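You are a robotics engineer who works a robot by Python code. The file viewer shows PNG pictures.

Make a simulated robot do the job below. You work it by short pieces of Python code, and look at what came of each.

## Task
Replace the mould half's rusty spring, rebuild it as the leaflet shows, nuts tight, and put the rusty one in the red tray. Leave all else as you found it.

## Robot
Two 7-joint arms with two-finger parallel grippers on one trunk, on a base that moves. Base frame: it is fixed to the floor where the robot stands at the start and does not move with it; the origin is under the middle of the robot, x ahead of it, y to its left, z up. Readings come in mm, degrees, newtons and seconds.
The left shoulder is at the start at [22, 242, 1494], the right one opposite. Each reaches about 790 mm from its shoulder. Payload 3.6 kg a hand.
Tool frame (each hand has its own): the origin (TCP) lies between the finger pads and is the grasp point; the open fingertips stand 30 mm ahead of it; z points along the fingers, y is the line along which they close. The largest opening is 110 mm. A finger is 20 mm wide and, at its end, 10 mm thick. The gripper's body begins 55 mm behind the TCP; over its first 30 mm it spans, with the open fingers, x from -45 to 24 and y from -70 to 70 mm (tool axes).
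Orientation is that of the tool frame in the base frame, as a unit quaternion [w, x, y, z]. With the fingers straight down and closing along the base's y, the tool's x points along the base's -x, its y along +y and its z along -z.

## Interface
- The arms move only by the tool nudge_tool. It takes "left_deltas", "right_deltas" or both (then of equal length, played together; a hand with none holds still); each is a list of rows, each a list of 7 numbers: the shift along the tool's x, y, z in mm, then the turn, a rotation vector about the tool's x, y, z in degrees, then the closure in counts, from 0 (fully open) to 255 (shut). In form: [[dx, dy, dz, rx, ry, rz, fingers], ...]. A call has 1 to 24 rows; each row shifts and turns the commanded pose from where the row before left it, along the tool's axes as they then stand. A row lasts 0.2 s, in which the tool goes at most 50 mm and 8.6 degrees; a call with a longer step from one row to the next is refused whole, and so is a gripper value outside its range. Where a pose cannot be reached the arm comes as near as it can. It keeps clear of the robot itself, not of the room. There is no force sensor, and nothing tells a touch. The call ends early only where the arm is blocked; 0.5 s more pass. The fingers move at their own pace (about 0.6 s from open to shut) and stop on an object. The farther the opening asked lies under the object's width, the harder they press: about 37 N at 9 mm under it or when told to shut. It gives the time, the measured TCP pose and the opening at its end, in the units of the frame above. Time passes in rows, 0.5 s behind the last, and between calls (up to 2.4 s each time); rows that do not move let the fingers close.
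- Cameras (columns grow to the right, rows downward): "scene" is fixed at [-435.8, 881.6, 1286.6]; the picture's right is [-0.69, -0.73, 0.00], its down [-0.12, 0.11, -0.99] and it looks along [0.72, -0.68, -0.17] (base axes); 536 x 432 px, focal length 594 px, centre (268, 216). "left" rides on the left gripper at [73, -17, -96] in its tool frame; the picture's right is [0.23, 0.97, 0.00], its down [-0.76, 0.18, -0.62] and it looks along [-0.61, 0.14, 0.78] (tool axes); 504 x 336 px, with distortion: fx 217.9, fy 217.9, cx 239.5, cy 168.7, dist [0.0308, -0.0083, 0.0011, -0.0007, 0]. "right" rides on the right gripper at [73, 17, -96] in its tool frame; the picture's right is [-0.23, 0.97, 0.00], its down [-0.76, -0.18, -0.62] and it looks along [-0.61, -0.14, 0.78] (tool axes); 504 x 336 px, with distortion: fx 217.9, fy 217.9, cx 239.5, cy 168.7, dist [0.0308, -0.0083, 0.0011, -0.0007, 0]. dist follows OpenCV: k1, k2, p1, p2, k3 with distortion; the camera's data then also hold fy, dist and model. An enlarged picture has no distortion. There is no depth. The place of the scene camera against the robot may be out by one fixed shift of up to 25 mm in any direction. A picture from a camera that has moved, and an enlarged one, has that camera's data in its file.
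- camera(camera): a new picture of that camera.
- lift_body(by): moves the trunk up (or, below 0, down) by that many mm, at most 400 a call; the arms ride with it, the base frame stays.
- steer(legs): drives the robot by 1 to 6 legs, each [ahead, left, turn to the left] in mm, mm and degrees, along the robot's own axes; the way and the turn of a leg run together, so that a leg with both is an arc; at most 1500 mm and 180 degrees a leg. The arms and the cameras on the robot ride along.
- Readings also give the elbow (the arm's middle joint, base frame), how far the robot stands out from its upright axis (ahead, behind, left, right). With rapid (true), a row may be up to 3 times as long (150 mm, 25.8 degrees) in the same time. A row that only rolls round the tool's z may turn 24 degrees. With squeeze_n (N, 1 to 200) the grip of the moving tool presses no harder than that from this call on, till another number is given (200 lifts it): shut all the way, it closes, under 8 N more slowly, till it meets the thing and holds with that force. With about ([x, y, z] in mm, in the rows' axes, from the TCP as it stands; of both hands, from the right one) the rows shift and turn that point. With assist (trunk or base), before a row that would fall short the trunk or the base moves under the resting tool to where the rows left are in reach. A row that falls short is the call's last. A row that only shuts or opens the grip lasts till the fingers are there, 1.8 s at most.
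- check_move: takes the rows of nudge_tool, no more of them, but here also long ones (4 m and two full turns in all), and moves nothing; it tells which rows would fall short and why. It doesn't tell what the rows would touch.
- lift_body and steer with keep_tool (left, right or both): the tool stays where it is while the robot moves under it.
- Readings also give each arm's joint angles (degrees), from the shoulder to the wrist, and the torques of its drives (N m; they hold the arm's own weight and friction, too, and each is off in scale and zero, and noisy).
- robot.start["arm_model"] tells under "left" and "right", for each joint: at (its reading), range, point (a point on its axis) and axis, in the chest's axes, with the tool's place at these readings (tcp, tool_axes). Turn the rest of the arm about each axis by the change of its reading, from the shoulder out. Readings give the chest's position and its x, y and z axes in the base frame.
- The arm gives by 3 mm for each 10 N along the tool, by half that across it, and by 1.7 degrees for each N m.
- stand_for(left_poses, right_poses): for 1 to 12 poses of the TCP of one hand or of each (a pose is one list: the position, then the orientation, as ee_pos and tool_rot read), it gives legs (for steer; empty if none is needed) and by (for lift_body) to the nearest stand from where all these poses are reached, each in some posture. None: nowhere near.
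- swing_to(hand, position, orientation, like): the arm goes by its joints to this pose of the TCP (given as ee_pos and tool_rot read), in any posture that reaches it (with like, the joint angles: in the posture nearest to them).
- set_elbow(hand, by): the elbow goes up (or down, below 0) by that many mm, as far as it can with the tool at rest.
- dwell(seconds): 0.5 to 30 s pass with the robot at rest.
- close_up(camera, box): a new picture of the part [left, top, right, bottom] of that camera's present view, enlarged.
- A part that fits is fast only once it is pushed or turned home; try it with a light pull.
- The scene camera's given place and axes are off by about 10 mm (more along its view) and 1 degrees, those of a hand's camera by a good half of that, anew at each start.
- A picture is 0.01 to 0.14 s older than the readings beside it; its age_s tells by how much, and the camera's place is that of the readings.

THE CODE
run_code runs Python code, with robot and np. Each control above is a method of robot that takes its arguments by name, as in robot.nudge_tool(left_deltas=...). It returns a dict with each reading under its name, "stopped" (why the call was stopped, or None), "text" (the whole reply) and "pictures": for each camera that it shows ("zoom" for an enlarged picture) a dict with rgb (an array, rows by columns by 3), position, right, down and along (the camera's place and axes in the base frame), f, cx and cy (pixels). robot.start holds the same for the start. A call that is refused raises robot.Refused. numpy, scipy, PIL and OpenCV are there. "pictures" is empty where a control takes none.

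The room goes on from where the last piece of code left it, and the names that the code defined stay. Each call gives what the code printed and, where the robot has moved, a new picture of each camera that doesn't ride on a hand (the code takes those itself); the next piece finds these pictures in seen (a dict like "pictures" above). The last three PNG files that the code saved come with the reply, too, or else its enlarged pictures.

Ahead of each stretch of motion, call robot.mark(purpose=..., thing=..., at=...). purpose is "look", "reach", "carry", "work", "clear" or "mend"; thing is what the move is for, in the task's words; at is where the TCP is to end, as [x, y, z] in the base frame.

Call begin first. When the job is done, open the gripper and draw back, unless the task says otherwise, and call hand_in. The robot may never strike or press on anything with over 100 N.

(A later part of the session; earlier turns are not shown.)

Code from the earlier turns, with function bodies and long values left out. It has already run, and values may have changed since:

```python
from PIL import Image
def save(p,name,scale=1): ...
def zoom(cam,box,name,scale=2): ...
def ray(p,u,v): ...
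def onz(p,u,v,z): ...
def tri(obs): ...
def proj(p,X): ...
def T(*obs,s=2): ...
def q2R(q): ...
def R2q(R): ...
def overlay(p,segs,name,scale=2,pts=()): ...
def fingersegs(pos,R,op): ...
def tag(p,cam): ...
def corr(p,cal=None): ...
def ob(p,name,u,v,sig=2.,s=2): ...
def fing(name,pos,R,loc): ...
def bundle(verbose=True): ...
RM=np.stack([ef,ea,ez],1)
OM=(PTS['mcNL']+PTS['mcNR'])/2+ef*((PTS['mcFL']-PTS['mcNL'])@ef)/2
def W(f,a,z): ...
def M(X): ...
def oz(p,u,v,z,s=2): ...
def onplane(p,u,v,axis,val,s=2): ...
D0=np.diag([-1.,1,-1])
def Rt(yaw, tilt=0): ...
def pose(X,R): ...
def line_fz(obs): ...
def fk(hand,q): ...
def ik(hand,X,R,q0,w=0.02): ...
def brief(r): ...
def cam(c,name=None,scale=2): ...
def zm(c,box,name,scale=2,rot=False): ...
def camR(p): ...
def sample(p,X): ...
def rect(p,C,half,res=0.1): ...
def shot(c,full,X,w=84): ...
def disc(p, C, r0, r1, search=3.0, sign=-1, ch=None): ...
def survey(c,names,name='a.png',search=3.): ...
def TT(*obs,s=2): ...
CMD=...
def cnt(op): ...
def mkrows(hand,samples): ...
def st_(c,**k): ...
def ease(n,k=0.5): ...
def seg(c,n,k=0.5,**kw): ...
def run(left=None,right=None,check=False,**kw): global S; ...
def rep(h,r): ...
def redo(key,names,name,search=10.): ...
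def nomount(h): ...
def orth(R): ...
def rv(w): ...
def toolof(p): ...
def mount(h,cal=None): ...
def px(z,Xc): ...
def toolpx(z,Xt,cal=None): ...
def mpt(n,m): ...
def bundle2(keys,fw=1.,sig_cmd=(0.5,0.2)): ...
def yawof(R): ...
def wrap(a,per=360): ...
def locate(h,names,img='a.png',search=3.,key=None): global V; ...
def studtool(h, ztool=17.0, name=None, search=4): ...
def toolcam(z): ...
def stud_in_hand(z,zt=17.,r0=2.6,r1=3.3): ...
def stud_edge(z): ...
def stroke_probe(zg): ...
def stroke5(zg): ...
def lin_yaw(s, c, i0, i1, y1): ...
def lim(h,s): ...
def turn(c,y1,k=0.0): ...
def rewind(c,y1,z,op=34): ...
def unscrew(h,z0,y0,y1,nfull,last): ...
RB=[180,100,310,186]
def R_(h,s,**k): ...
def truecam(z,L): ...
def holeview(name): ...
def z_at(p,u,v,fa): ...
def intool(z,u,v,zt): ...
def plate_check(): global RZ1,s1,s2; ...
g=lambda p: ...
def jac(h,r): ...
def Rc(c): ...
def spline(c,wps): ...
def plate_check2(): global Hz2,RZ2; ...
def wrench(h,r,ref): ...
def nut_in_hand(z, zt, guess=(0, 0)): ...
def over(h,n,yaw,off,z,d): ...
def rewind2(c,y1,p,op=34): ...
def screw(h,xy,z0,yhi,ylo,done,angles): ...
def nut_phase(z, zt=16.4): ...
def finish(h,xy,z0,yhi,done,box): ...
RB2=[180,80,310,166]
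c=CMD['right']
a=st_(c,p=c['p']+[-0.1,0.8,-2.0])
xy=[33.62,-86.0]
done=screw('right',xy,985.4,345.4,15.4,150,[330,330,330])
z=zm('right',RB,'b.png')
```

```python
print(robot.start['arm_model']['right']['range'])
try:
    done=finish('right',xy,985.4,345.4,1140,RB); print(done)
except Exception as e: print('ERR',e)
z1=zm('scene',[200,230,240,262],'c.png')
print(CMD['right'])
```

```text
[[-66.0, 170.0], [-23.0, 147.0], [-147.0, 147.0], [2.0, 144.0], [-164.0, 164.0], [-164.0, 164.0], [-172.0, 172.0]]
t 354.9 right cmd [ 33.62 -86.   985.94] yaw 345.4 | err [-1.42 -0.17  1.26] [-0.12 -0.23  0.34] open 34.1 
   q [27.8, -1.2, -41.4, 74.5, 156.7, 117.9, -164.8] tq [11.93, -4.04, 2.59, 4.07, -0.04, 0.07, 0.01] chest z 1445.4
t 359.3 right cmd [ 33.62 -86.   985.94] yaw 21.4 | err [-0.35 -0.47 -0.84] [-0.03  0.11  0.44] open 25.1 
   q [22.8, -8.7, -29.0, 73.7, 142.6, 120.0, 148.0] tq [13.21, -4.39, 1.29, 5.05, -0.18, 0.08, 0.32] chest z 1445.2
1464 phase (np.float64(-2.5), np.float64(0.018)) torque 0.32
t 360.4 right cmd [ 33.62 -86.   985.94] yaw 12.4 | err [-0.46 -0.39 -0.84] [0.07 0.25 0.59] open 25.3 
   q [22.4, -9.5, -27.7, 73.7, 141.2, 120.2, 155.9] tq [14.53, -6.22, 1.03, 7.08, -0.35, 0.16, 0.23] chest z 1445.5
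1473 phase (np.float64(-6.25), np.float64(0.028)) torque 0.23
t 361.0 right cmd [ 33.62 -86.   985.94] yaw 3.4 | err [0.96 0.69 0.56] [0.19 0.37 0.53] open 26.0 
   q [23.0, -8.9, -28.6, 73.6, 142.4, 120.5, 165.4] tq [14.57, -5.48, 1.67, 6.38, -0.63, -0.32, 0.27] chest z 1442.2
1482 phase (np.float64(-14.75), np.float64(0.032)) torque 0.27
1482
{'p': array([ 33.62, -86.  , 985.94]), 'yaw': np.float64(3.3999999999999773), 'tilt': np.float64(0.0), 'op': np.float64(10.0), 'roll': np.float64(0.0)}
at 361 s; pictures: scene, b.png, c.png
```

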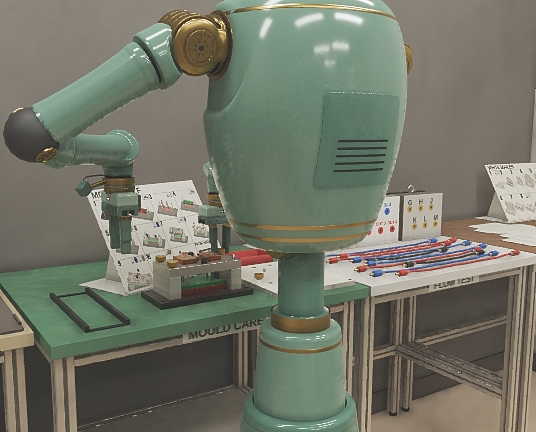

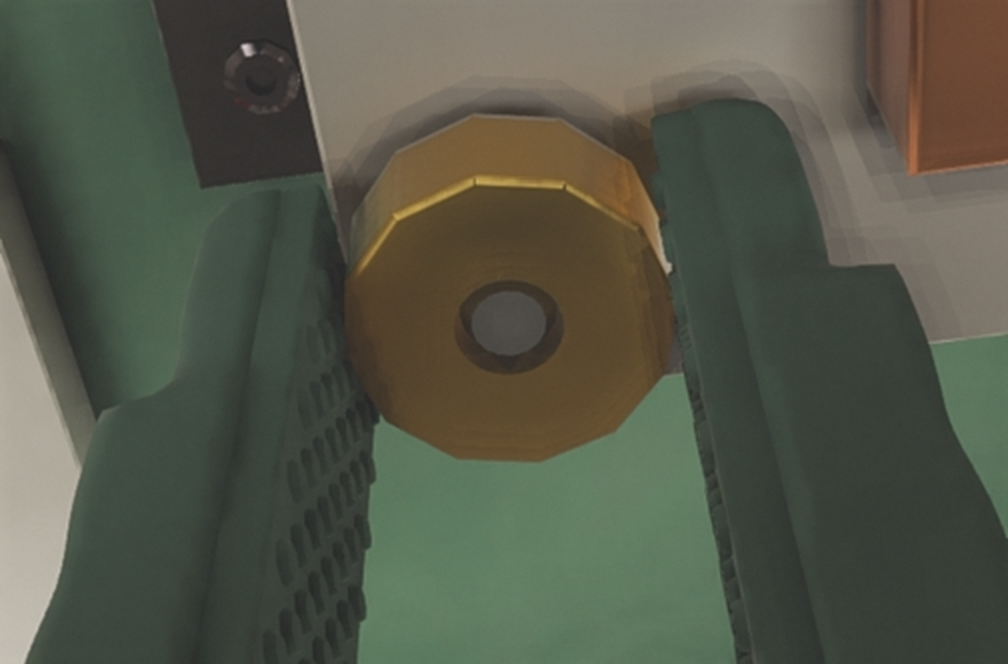

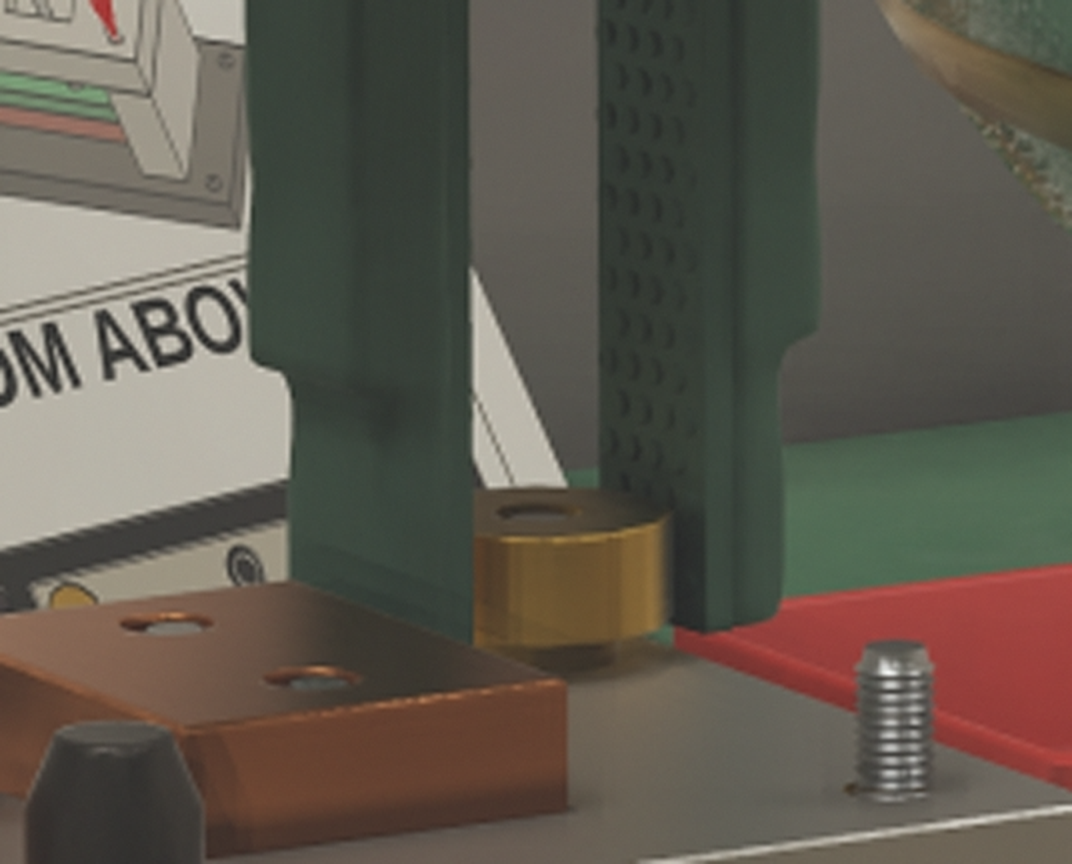

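```python
robot.mark(purpose='reach',thing='front right nut',at=[float(v) for v in W(15,-200,905)])
c=CMD['right']; o=st_(c,op=38)
s=spline(o,[(3,dict(p=[33.4,-87,1008])),(9,dict(p=[21,-168,1000])),(13,dict(p=[15.5,-198,955])),(16,dict(p=[15,-200,921]))])
s=lin_yaw(s,o,2,14,90.0)
s=[o]+s
print(lim('right',s)); print(np.array([[*x['p'],x['yaw']] for x in s]).round(1))
print(run(right=s,check=True)['text'])
```

```text
(17, np.float64(18.3), np.float64(7.2))
[[  33.6  -86.   985.9    3.4]
 [  33.6  -86.1  993.     3.4]
 [  33.5  -86.5 1003.     3.4]
 [  33.4  -87.  1008.    10.6]
 [  32.6  -92.1 1007.8   17.8]
 [  30.8 -104.3 1007.    25. ]
 [  28.3 -120.8 1005.9   32.3]
 [  25.6 -138.9 1004.3   39.5]
 [  23.  -155.5 1002.3   46.7]
 [  21.  -168.  1000.    53.9]
 [  19.3 -177.8  993.7   61.1]
 [  17.6 -187.1  981.9   68.4]
 [  16.2 -194.4  967.9   75.6]
 [  15.5 -198.   955.    82.8]
 [  15.2 -199.   941.2   90. ]
 [  15.1 -199.7  927.3   90. ]
 [  15.  -200.   921.    90. ]]
every row is in reach
at 361 s; pictures: scene
```

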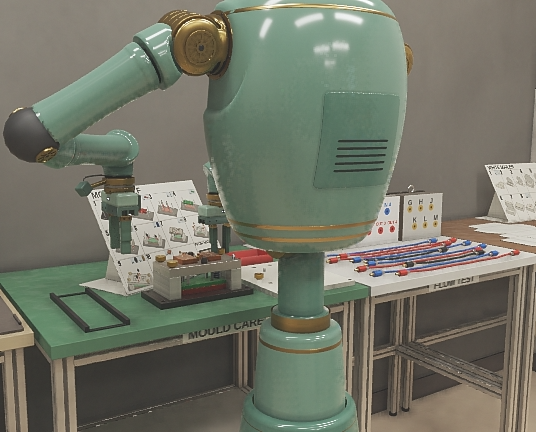

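```python
r=run(right=s)
z=zm('right',RB2,'b.png')
zz=zm('scene',[200,230,280,294],'c.png')
```

```text
t 365.2 right cmd [  15. -200.  921.] yaw 90.0 | err [-0.47 -0.03  1.5 ] [ 0.09 -0.07 -0.01] open 37.9 
   q [12.3, -3.3, -13.2, 77.6, 144.6, 108.7, 69.2] tq [9.62, -1.44, 0.46, 4.93, -0.17, -0.07, 0.01] chest z 1443.5
at 365 s; pictures: scene, b.png, c.png
```

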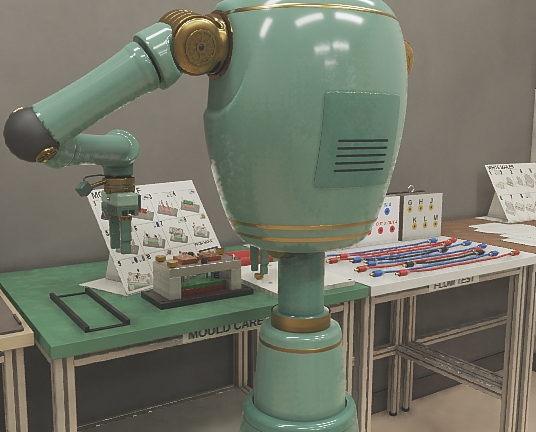

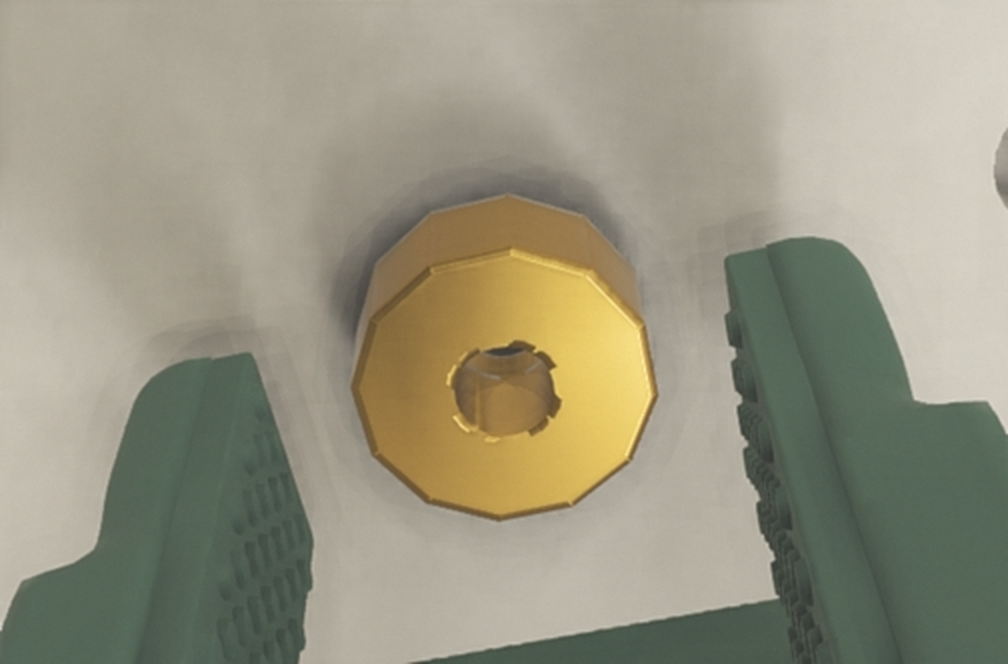

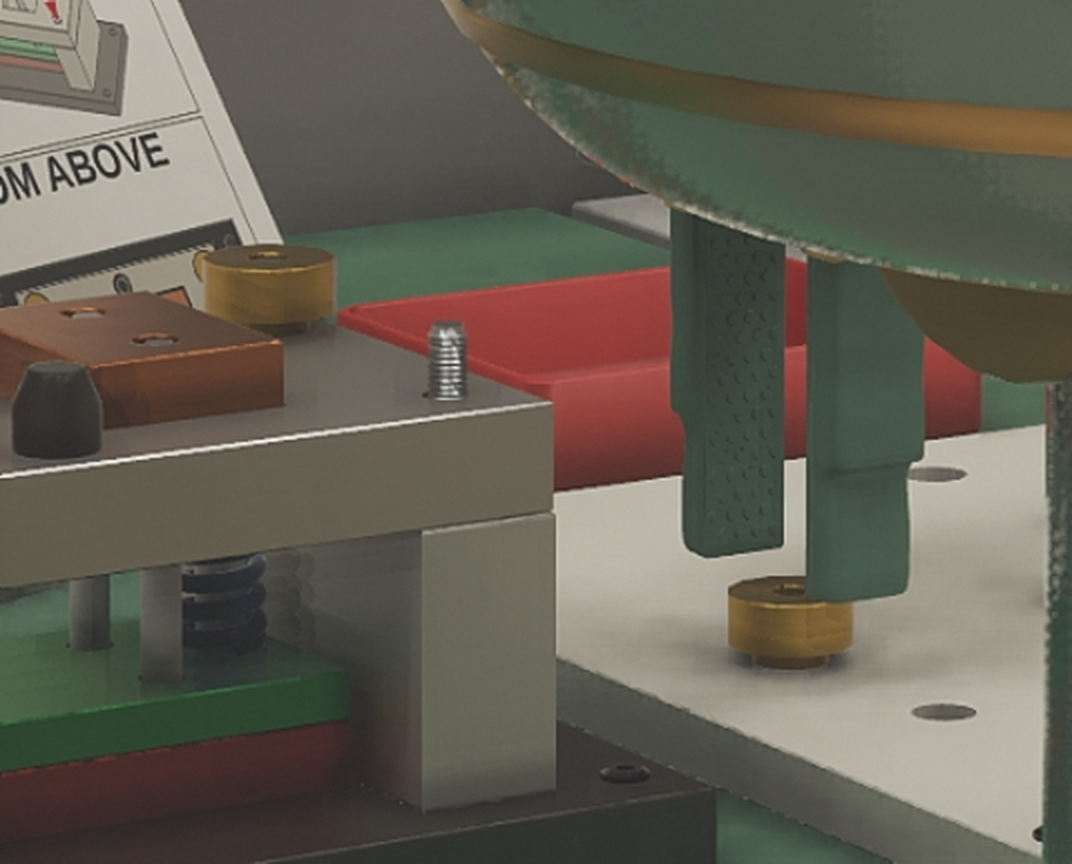

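```python
for zt in (32.6,33.2):
    a=intool(z,351,386,zt); b=intool(z,658,394,zt); cfar=intool(z,500,520,zt); cn=intool(z,512,250,zt)
    print(zt,a,b,(a+b)/2,np.linalg.norm(a-b),np.degrees(np.arctan2(*(b-a)[:2])), (cfar+cn)/2,np.linalg.norm(cfar-cn))
print(RM.T@Rt(90.))
```

```text
32.6 [  3.47 -12.99  32.6 ] [-3.   12.77 32.6 ] [ 0.23 -0.11 32.6 ] 26.559088289857254 -14.099950258529246 [-0.02 -0.08 32.6 ] 26.15776104777544
33.2 [  3.16 -13.1   33.2 ] [-3.34 12.78 33.2 ] [-0.09 -0.16 33.2 ] 26.6816522644471 -14.099950258529228 [-0.35 -0.13 33.2 ] 26.27847299109961
[[-0. -1.  0.]
 [-1.  0.  0.]
 [ 0.  0. -1.]]
at 365 s; pictures: none, as the robot has not moved
```

```python
c=CMD['right']
s=seg(c,3,p=[15,-200,905.0],op=34); s+=[st_(s[-1],op=10)]
r=R_('right',s)
z=zm('right',RB,'b.png'); print(nut_in_hand(z,16.4), nut_phase(z))
```

```text
t 367.3 right cmd [  15. -200.  905.] yaw 90.0 | err [-0.93 -0.83  2.3 ] [ 0.09 -0.07 -0.01] open 25.3 
   q [12.4, -4.4, -11.7, 74.0, 145.4, 104.2, 70.3] tq [9.52, -2.49, 0.41, 3.7, 0.01, -0.25, 0.0] chest z 1444.1
(array([-2.2 , -0.51, 16.4 ]), np.float64(4.07), 0.211) (np.float64(-3.5), np.float64(0.472))
at 367 s; pictures: scene, b.png
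```

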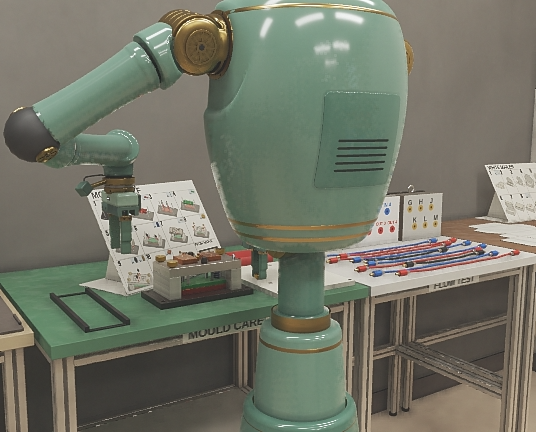

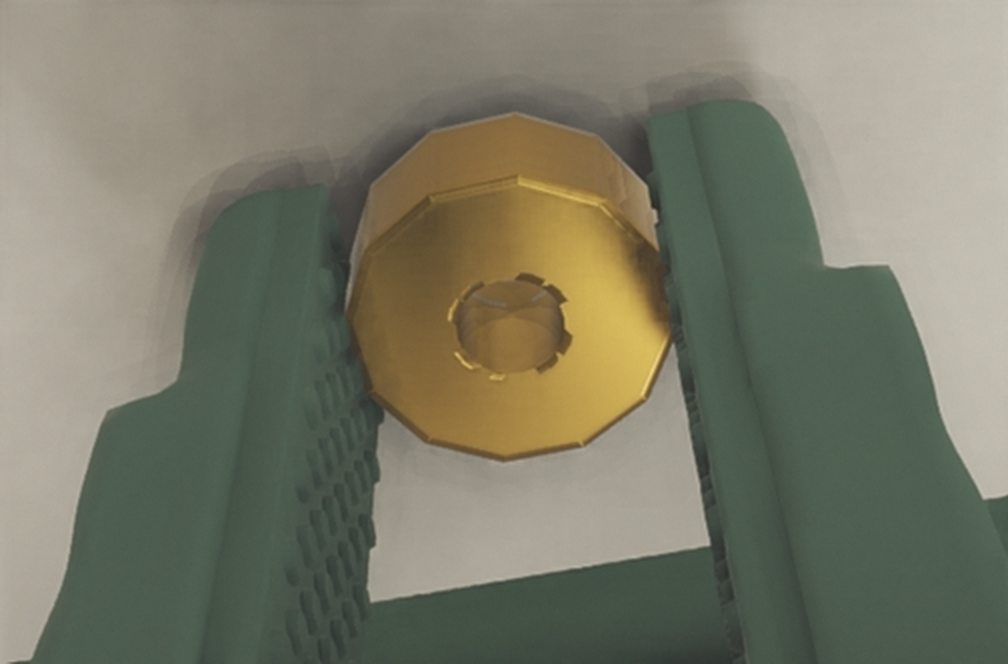

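```python
for zt in (16.4,17,17.6):
    a=intool(z,347,317,zt); b=intool(z,674,334,zt); cfar=intool(z,507,461,zt); cn=intool(z,517,177,zt)
    print(zt,(a+b)/2,np.linalg.norm(a-b),(cfar+cn)/2,np.linalg.norm(cfar-cn))
    a=intool(z,342,318,zt); b=intool(z,673,336,zt); cfar=intool(z,503,468,zt); cn=intool(z,514,180,zt)
    print('  RR on stud',(a+b)/2,np.linalg.norm(a-b),(cfar+cn)/2,np.linalg.norm(cfar-cn))
c=CMD['right']
tg=over('right','sFR',195.4,[-0.2,0],1004.5,np.array([0,0.6,0.5])); print(tg)
s=spline(c,[(4,dict(p=[13,-197,965])),(8,dict(p=[0,-165,1010])),(13,dict(p=[-32,-98,1014])),(16,dict(p=tg))])
s=lin_yaw(s,c,2,15,195.4)
print(lim('right',s)); print(np.array([[*x['p'],x['yaw']] for x in s]).round(1))
print(run(right=s,check=True)['text'])
```

```text
16.4 [ 1.08  0.22 16.4 ] 25.822812407553478 [ 0.88  0.23 16.4 ] 26.00444428383169
  RR on stud [ 0.99 -0.03 16.4 ] 26.159663455032696 [ 0.46 -0.14 16.4 ] 26.488775391941072
17 [ 0.71  0.16 17.  ] 25.95893995373684 [ 0.51  0.17 17.  ] 26.1415293206723
  RR on stud [ 0.63 -0.09 17.  ] 26.297566745306142 [ 0.09 -0.2  17.  ] 26.62841362880684
17.6 [ 0.35  0.1  17.6 ] 26.09506749992021 [ 0.14  0.11 17.6 ] 26.27861435751301
  RR on stud [ 0.26 -0.15 17.6 ] 26.435470035579623 [-0.28 -0.26 17.6 ] 26.768051865672707
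[ -38.08  -86.33 1004.  ]
(16, np.float64(18.3), np.float64(8.1))
[[  14.8 -199.8  914.8   90. ]
 [  14.4 -199.2  931.1   90. ]
 [  13.8 -198.2  949.3   98.1]
 [  13.  -197.   965.   106.2]
 [  11.3 -193.1  979.   114.3]
 [   8.2 -185.3  993.2  122.4]
 [   4.3 -175.3 1004.5  130.5]
 [   0.  -165.  1010.   138.6]
 [  -5.6 -152.6 1011.4  146.8]
 [ -12.9 -137.  1012.5  154.9]
 [ -20.7 -121.  1013.3  163. ]
 [ -27.5 -107.1 1013.8  171.1]
 [ -32.   -98.  1014.   179.2]
 [ -34.9  -92.4 1011.4  187.3]
 [ -37.2  -88.1 1006.6  195.4]
 [ -38.1  -86.3 1004.   195.4]]
every row is in reach
at 367 s; pictures: scene
```

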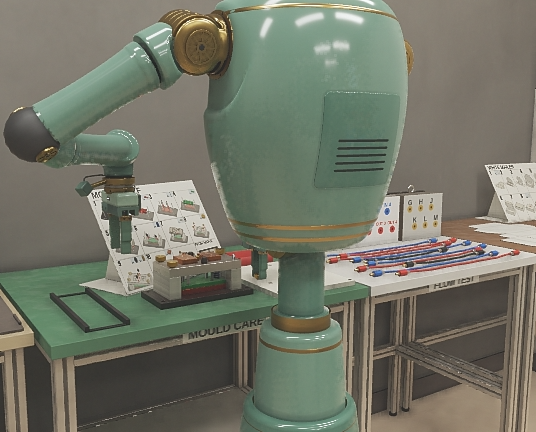

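```python
tg=over('right','sFR',195.4,[0,0.05],1005.0,np.array([0,0.6,0.5])); print(tg)
robot.mark(purpose='carry',thing='front right nut onto its stud',at=[float(v) for v in W(tg[0],tg[1],988.5)])
s=spline(c,[(4,dict(p=[13,-197,965])),(8,dict(p=[0,-165,1010])),(13,dict(p=[-32,-98,1014])),(16,dict(p=tg))])
s=lin_yaw(s,c,2,15,195.4)
r=R_('right',s); ref=np.array(r['right_joint torques'])
try: L=locate('right',['eFR','eRR','eFL','eRL'],'a.png')
except Exception as e: print('loc',e)
zz=zm('scene',[213,232,253,264],'c.png')
z=zm('right',RB,'b.png')
```

```text
[ -38.29  -86.34 1004.5 ]
t 370.8 right cmd [ -38.29  -86.34 1004.5 ] yaw 195.4 | err [ 0.05 -0.31  1.  ] [-0.14  0.09 -0.  ] open 25.3 
   q [16.9, 1.4, -42.2, 94.0, 143.3, 132.8, -19.7] tq [9.27, -4.17, 1.83, 4.52, -0.19, -0.07, -0.02] chest z 1442.7
eFR [-16.59 -34.24 966.19] r 2.18 e 0.054 sc 12.9
eRR [ 13.44 -34.16 966.19] r 2.08 e 0.024 sc 15.1
eFL [-16.81  33.74 966.19] r 2.69 e 0.034 sc 9.1
eRL [ 13.    33.49 966.19] r 2.36 e 0.092 sc 10.5
right used ['eFR', 'eRR', 'eFL', 'eRL'] chi2 4.2 
 true [ -38.17  -87.06 1006.4 ] true-cmd [ 0.12 -0.72  1.9 ] dyaw -0.04 lean deg [-0.11 -0.09]
at 371 s; pictures: scene, a.png, c.png, b.png
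```

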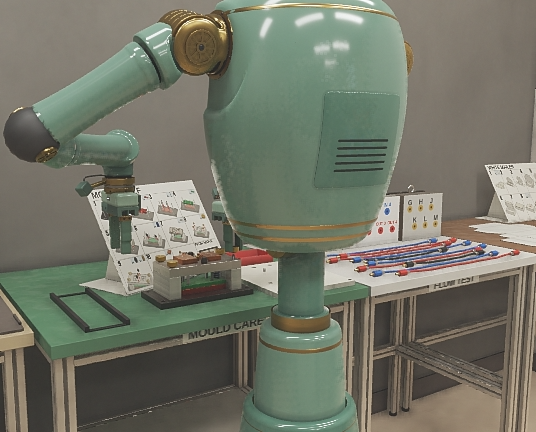

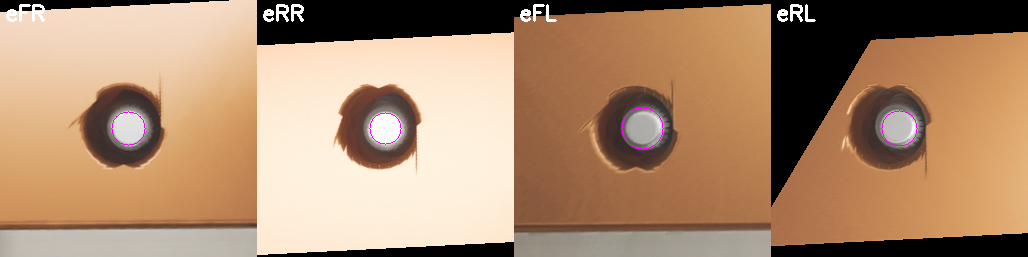

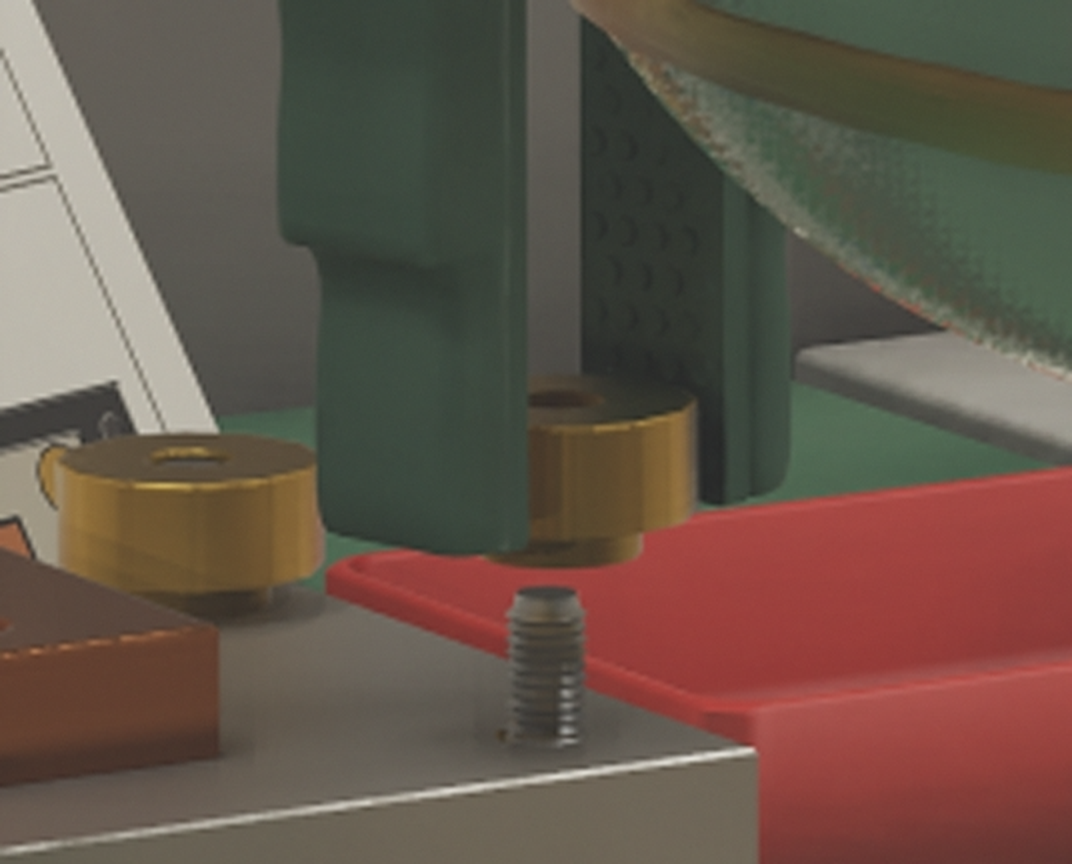

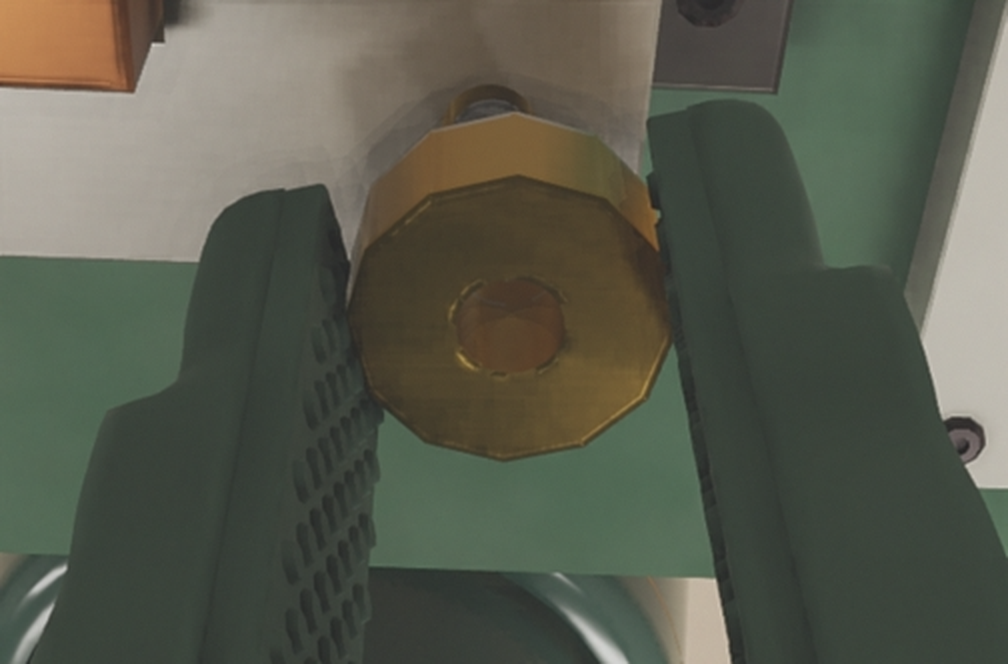

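```python
zs=zm('right',[215,102,271,139],'a.png')
q=toolcam(zs)
im=Image.open('a.png').convert('RGB'); from PIL import ImageDraw; d=ImageDraw.Draw(im)
def proj_tool(zp,X):
    q=toolcam(zp); Xb=OM+np.asarray(X)@(RM@D0).T; v=Xb-q['position']; Xc=np.array([v@q['right'],v@q['down'],v@q['along']]); return px(q,Xc)
zt=1006.4-953
for rad,zt_,col in((4.0,zt,'red'),(4.6,zt,'cyan')):
    pts=[tuple(2*np.array(proj_tool(zs,[rad*np.cos(t),rad*np.sin(t),zt_]))+0.5) for t in np.linspace(0,2*np.pi,60)]
    d.line(pts,fill=col)
im.save('a.png')
print(RM.T@Rt(195.4))
print(proj_tool(zs,[1,0,zt])*2-proj_tool(zs,[0,0,zt])*2, proj_tool(zs,[0,1,zt])*2-proj_tool(zs,[0,0,zt])*2)
```

```text
[[ 0.96  0.27  0.  ]
 [ 0.27 -0.96  0.  ]
 [ 0.    0.   -1.  ]]
[ -4.86 -22.02] [23.7  -4.84]
at 371 s; pictures: a.png
```

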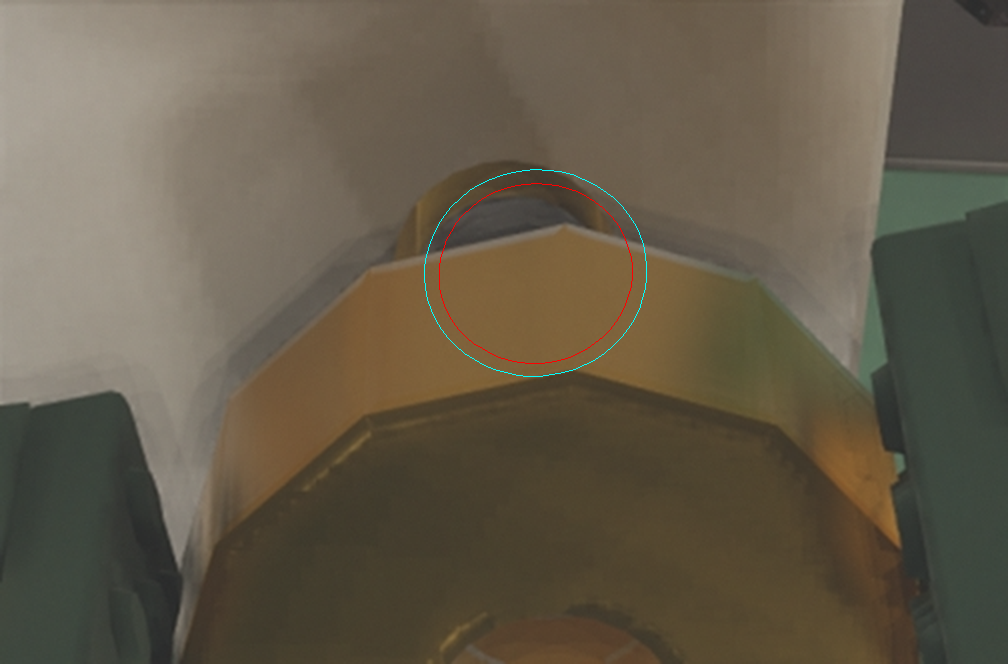

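```python
c=CMD['right']
s=spline(c,[(2,dict(p=c['p']+[0,1.3,-2])),(4,dict(p=c['p']+[0,1.3,-6]))])
r=R_('right',s); print(wrench('right',r,ref))
try: L=locate('right',['eFR','eRR','eFL','eRL'],'a.png')
except Exception as e: print('loc',e)
zz=zm('scene',[213,232,253,264],'c.png')
z=zm('right',RB,'b.png')
```

```text
t 371.9 right cmd [-38.29 -85.04 998.5 ] yaw 195.4 | err [-0.53  0.41  1.1 ] [-0.33 -0.08 -0.23] open 25.3 
   q [16.5, 0.6, -41.9, 92.8, 143.1, 131.3, -19.2] tq [7.9, -4.81, 0.57, 3.13, 0.4, 0.08, -0.01] chest z 1442.8
[-1.5  -5.01  6.12  0.25 -0.39  0.01]
eFR [-17.7  -34.72 966.19] r 2.17 e 0.055 sc 13.5
eRR [ 12.23 -34.68 966.19] r 2.06 e 0.018 sc 13.4
eFL [-17.78  32.94 966.19] r 2.69 e 0.030 sc 10.2
eRL [ 12.01  32.67 966.19] r 2.30 e 0.084 sc 10.4
right used ['eFR', 'eRR', 'eFL', 'eRL'] chi2 4.6 
 true [ -38.03  -84.76 1001.75] true-cmd [0.26 0.28 3.25] dyaw -0.23 lean deg [ 0.1  -0.25]
at 372 s; pictures: scene, a.png, c.png, b.png
```

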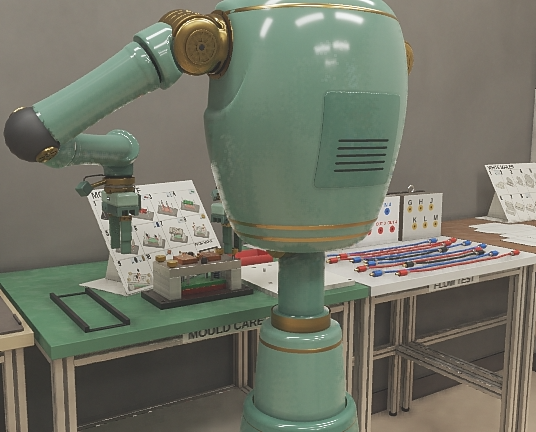

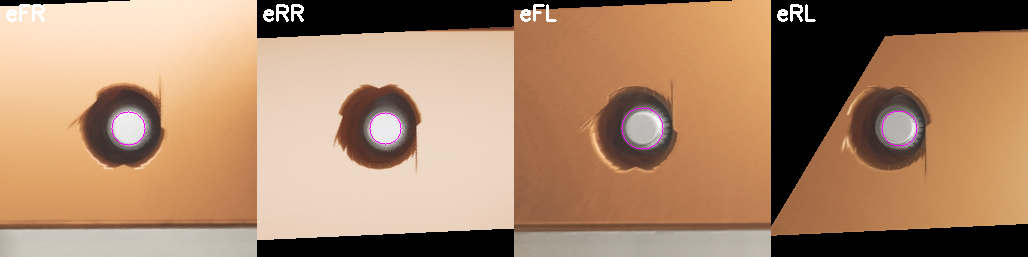

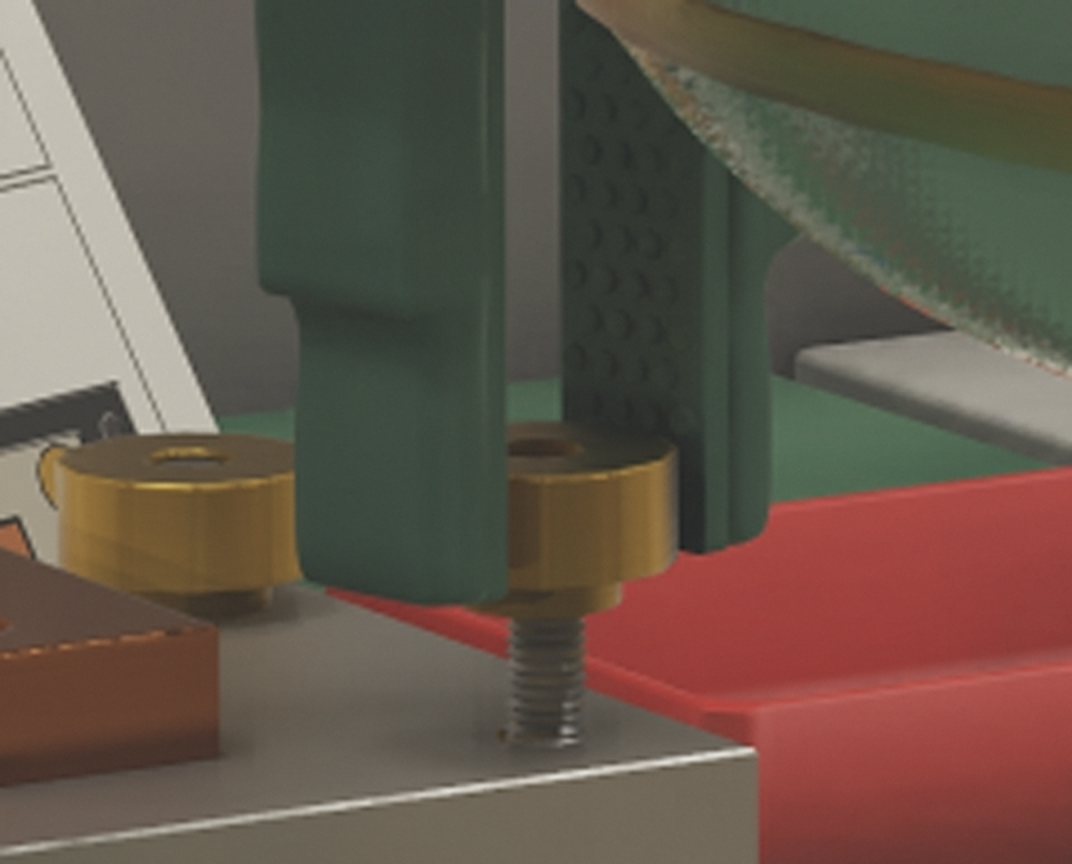

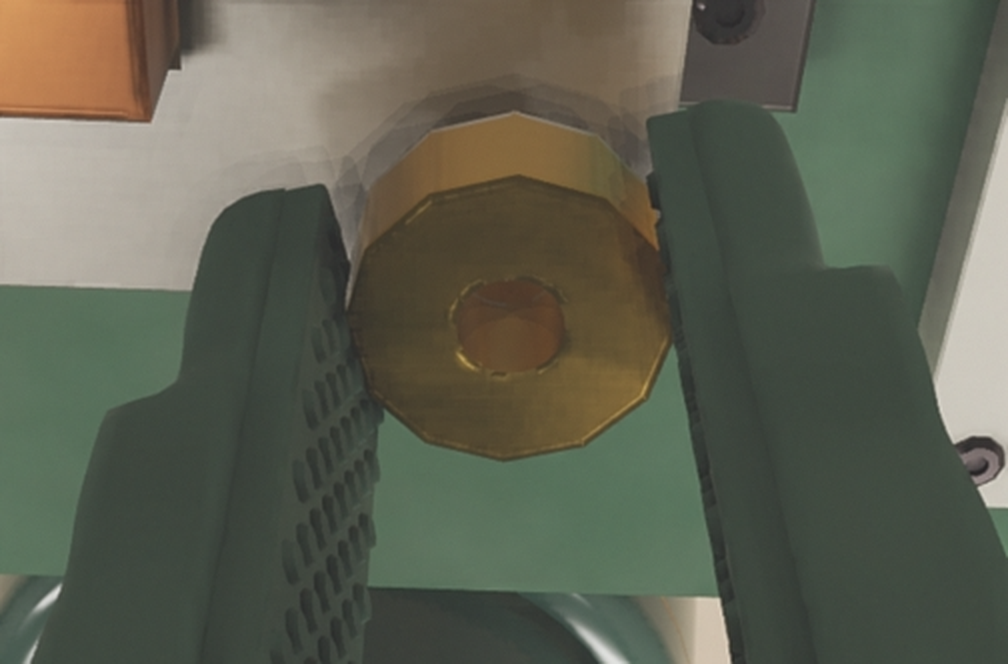

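```python
c=CMD['right']
s=spline(c,[(2,dict(p=c['p']+[-0.1,-0.85,-0.5])),(5,dict(p=c['p']+[-0.1,-0.85,-4.5]))])
r=R_('right',s); print(wrench('right',r,ref))
try: L=locate('right',['eFR','eRR','eFL','eRL'],None)
except Exception as e: print('loc',e)
zz=zm('scene',[213,232,253,264],'c.png')
z=zm('right',RB,'b.png')
```

```text
t 373.2 right cmd [-38.39 -85.89 994.  ] yaw 195.4 | err [ 0.14  0.35 -0.  ] [ 0.    0.   -0.11] open 25.3 
   q [15.7, 0.3, -41.1, 92.1, 143.5, 129.6, -19.1] tq [9.57, -3.71, 1.49, 4.45, -0.03, -0.03, -0.03] chest z 1442.7
[ 0.01 -0.18  0.47 -0.11 -0.05 -0.02]
eFR [-17.69 -35.05 966.19] r 2.17 e 0.059 sc 13.2
eRR [ 12.23 -35.04 966.19] r 2.07 e 0.025 sc 13.9
eFL [-17.82  32.5  966.19] r 2.70 e 0.016 sc 9.8
right used ['eFR', 'eRR', 'eFL'] chi2 3.1 
 true [-38.16 -85.71 994.92] true-cmd [0.22 0.18 0.92] dyaw -0.17 lean deg [-0.05 -0.16]
at 373 s; pictures: scene, c.png, b.png
```

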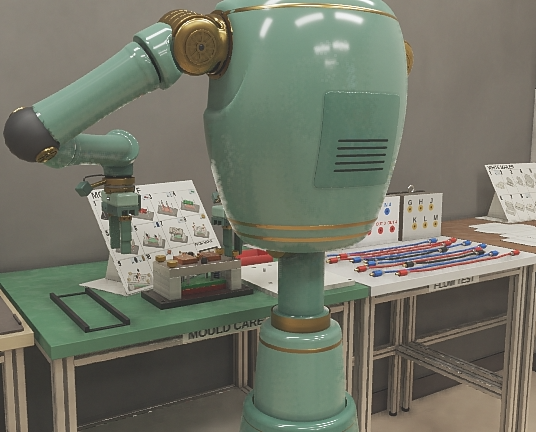

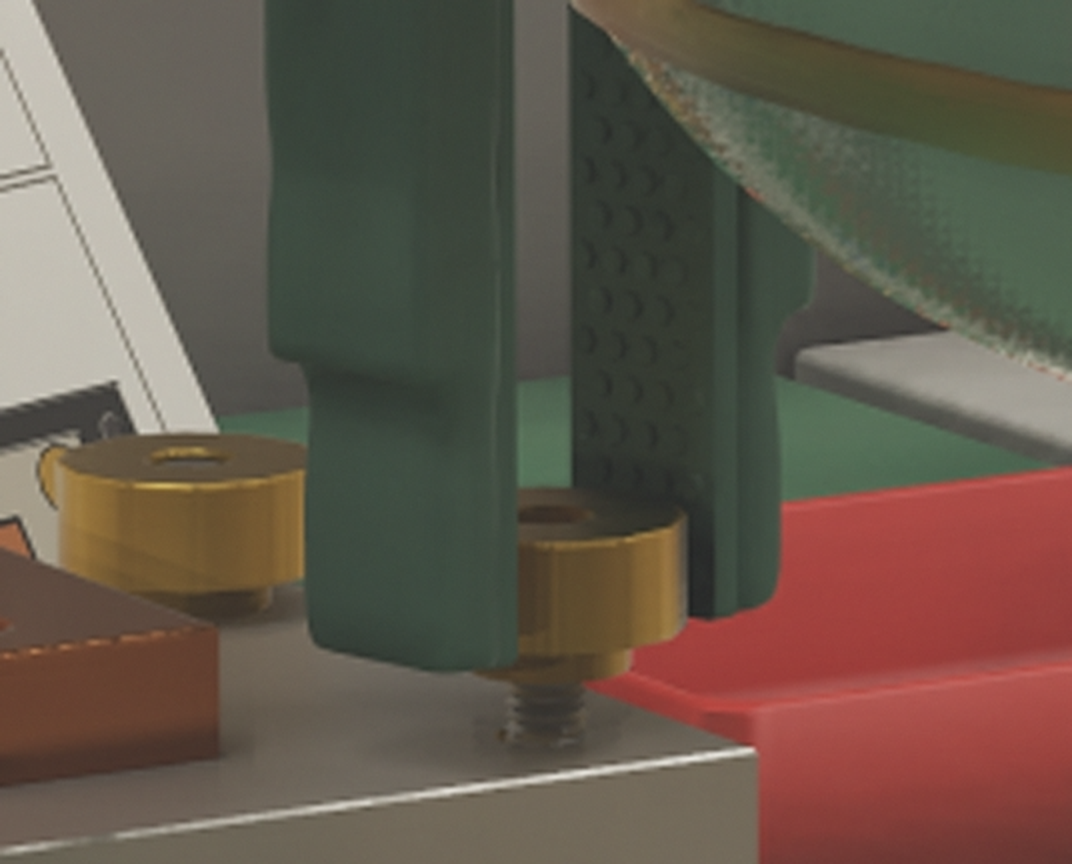

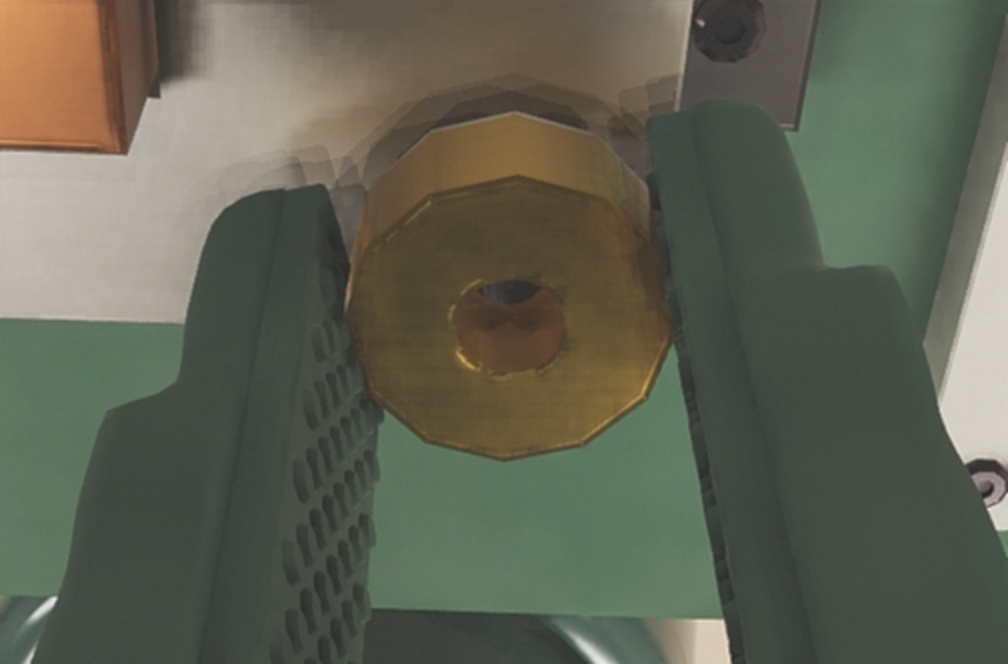

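```python
c=CMD['right']
robot.mark(purpose='work',thing='screw the front right nut tight',at=[float(v) for v in W(-38.3,-86.2,985.4)])
s=seg(c,3,p=[-38.35,-86.0,988.6])
r=R_('right',s); print(wrench('right',r,ref))
zz=zm('scene',[213,232,253,264],'a.png')
r=R_('right',turn(CMD['right'],15.4))
zz=zm('scene',[213,232,253,264],'c.png')
z=zm('right',RB,'b.png')
```

```text
t 374.0 right cmd [-38.35 -86.   988.6 ] yaw 195.4 | err [0.13 0.88 3.9 ] [ 0.    0.   -0.11] open 25.3 
   q [15.6, 0.1, -40.8, 91.5, 143.6, 128.9, -19.1] tq [6.88, -2.67, 1.41, 3.13, -0.04, -0.14, 0.01] chest z 1442.8
[ 2.31  1.52  6.37 -0.61  0.57  0.02]
t 376.1 right cmd [-38.35 -86.   988.6 ] yaw 15.4 | err [-0.1   1.04  3.7 ] [ 0.03 -0.11  0.23] open 25.3 
   q [11.2, -5.3, -33.7, 91.7, 134.7, 129.7, 152.3] tq [7.65, -4.9, 1.03, 3.56, -0.06, -0.41, 0.02] chest z 1444.7
at 376 s; pictures: scene, a.png, c.png, b.png
```

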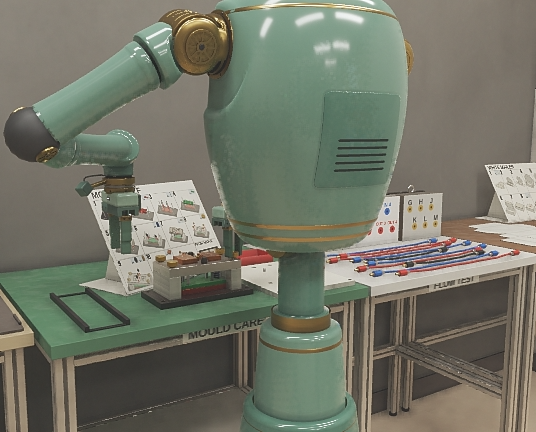

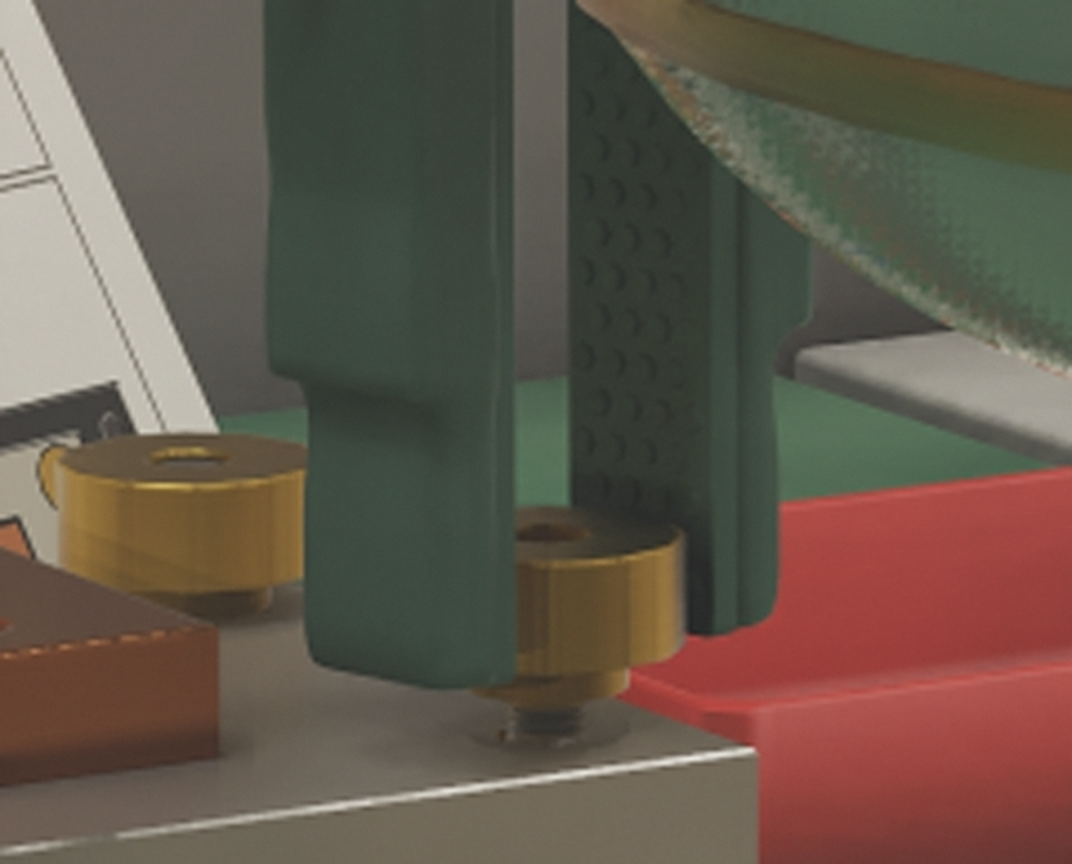

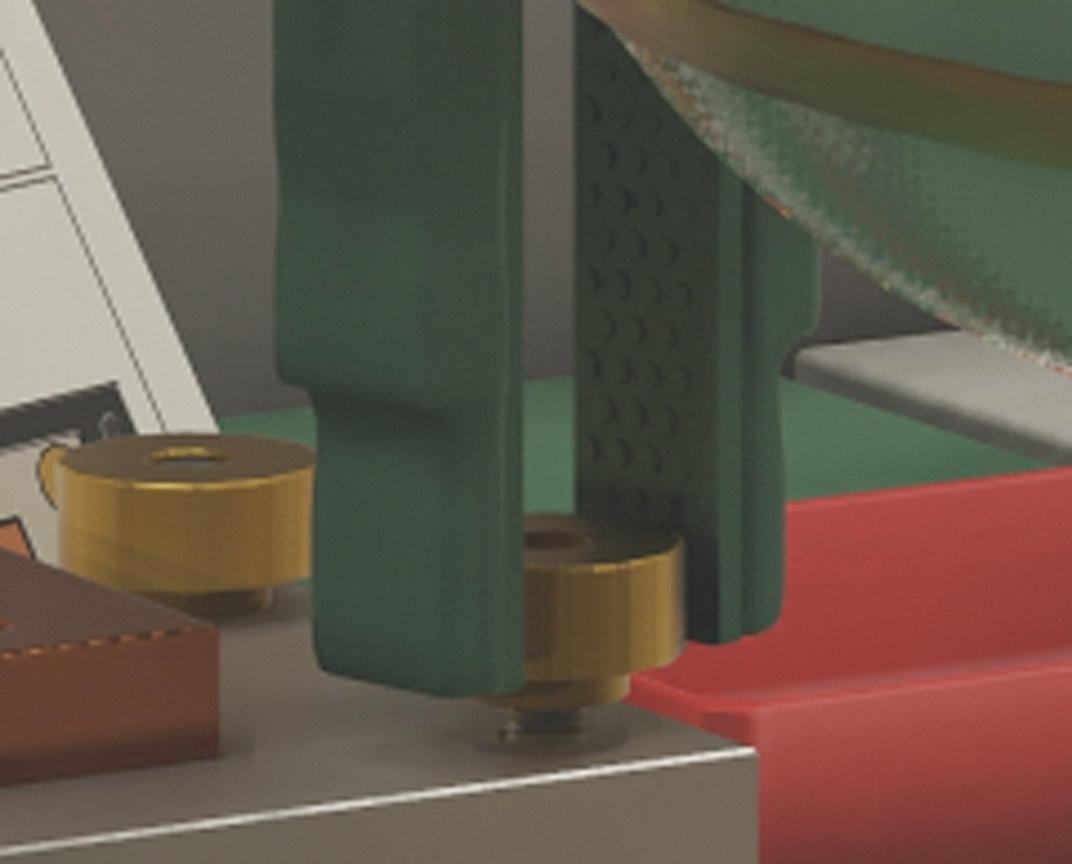

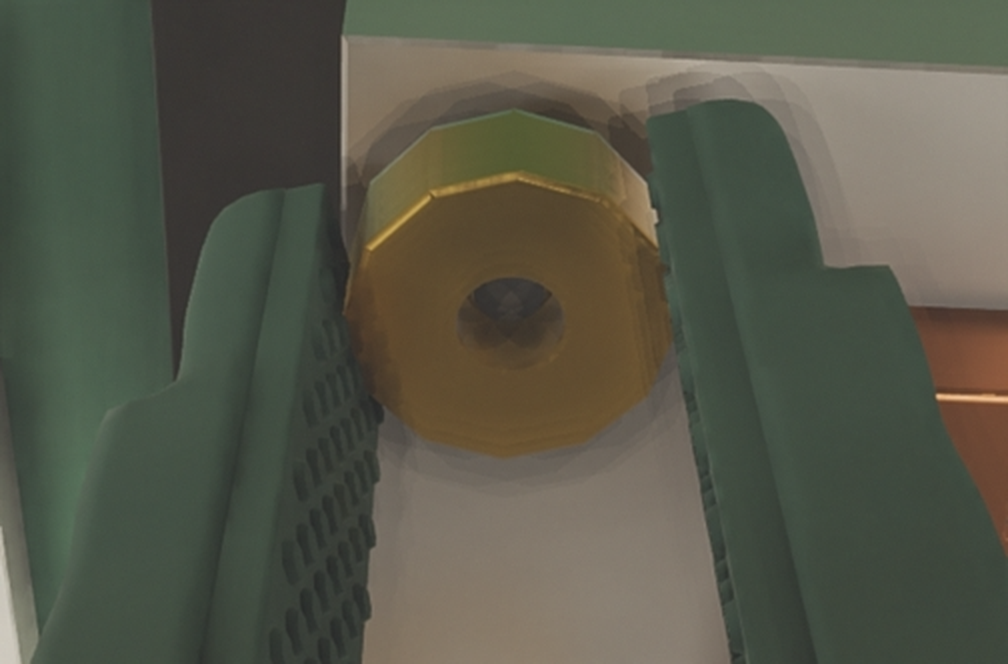

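```python
xy=[-38.25,-86.0]
done=screw('right',xy,985.4,345.4,15.4,180,[330,330,330]); print(done)
zz=zm('scene',[213,232,253,264],'c.png')
z=zm('right',RB,'b.png'); print(nut_phase(z))
```

```text
t 380.0 right cmd [-38.25 -86.   989.48] yaw 345.4 | err [ 0.43 -0.17  0.92] [-0.11  0.12  0.23] open 34.4 
   q [21.8, 6.4, -50.4, 91.6, 156.8, 124.6, -157.4] tq [10.5, -3.4, 2.91, 4.05, -0.04, 0.03, -0.05] chest z 1445.3
t 383.6 right cmd [-38.25 -86.   989.48] yaw 15.4 | err [ 0.25 -0.81  0.32] [ 0.03 -0.11 -0.  ] open 25.3 
   q [11.5, -4.9, -34.2, 91.5, 135.4, 129.3, 153.5] tq [8.13, -4.85, 1.23, 4.53, -0.04, 0.37, 0.01] chest z 1445.2
t 387.5 right cmd [-38.25 -86.   988.33] yaw 345.4 | err [-0.05 -1.38  0.97] [-0.23 -0.11  0.34] open 34.5 
   q [20.6, 5.5, -49.0, 91.4, 154.7, 124.8, -159.2] tq [9.72, -3.48, 3.34, 4.42, 0.01, 0.0, -0.01] chest z 1445.5
t 391.2 right cmd [-38.25 -86.   988.33] yaw 15.4 | err [0.18 0.09 0.87] [ 0.03 -0.11 -0.23] open 25.2 
   q [11.4, -4.8, -34.3, 91.3, 135.9, 128.6, 154.2] tq [8.97, -4.5, 1.34, 5.01, -0.33, 0.03, 0.01] chest z 1445.3
t 395.4 right cmd [-38.25 -86.   987.18] yaw 345.4 | err [-0.57 -0.26  0.52] [0.01 0.23 0.34] open 34.3 
   q [20.6, 5.5, -48.9, 91.2, 155.2, 124.6, -159.1] tq [10.16, -2.85, 2.9, 3.63, -0.01, 0.06, -0.04] chest z 1445.5
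t 399.2 right cmd [-38.25 -86.   987.18] yaw 15.4 | err [-1.6   0.87  0.92] [-0.14  0.09 -0.  ] open 25.4 
   q [11.4, -5.0, -34.1, 90.9, 135.7, 128.6, 153.9] tq [10.81, -5.4, 1.16, 5.68, -0.22, -0.26, 0.04] chest z 1445.2
1170
(np.float64(-0.5), np.float64(0.032))
at 399 s; pictures: scene, c.png, b.png
```

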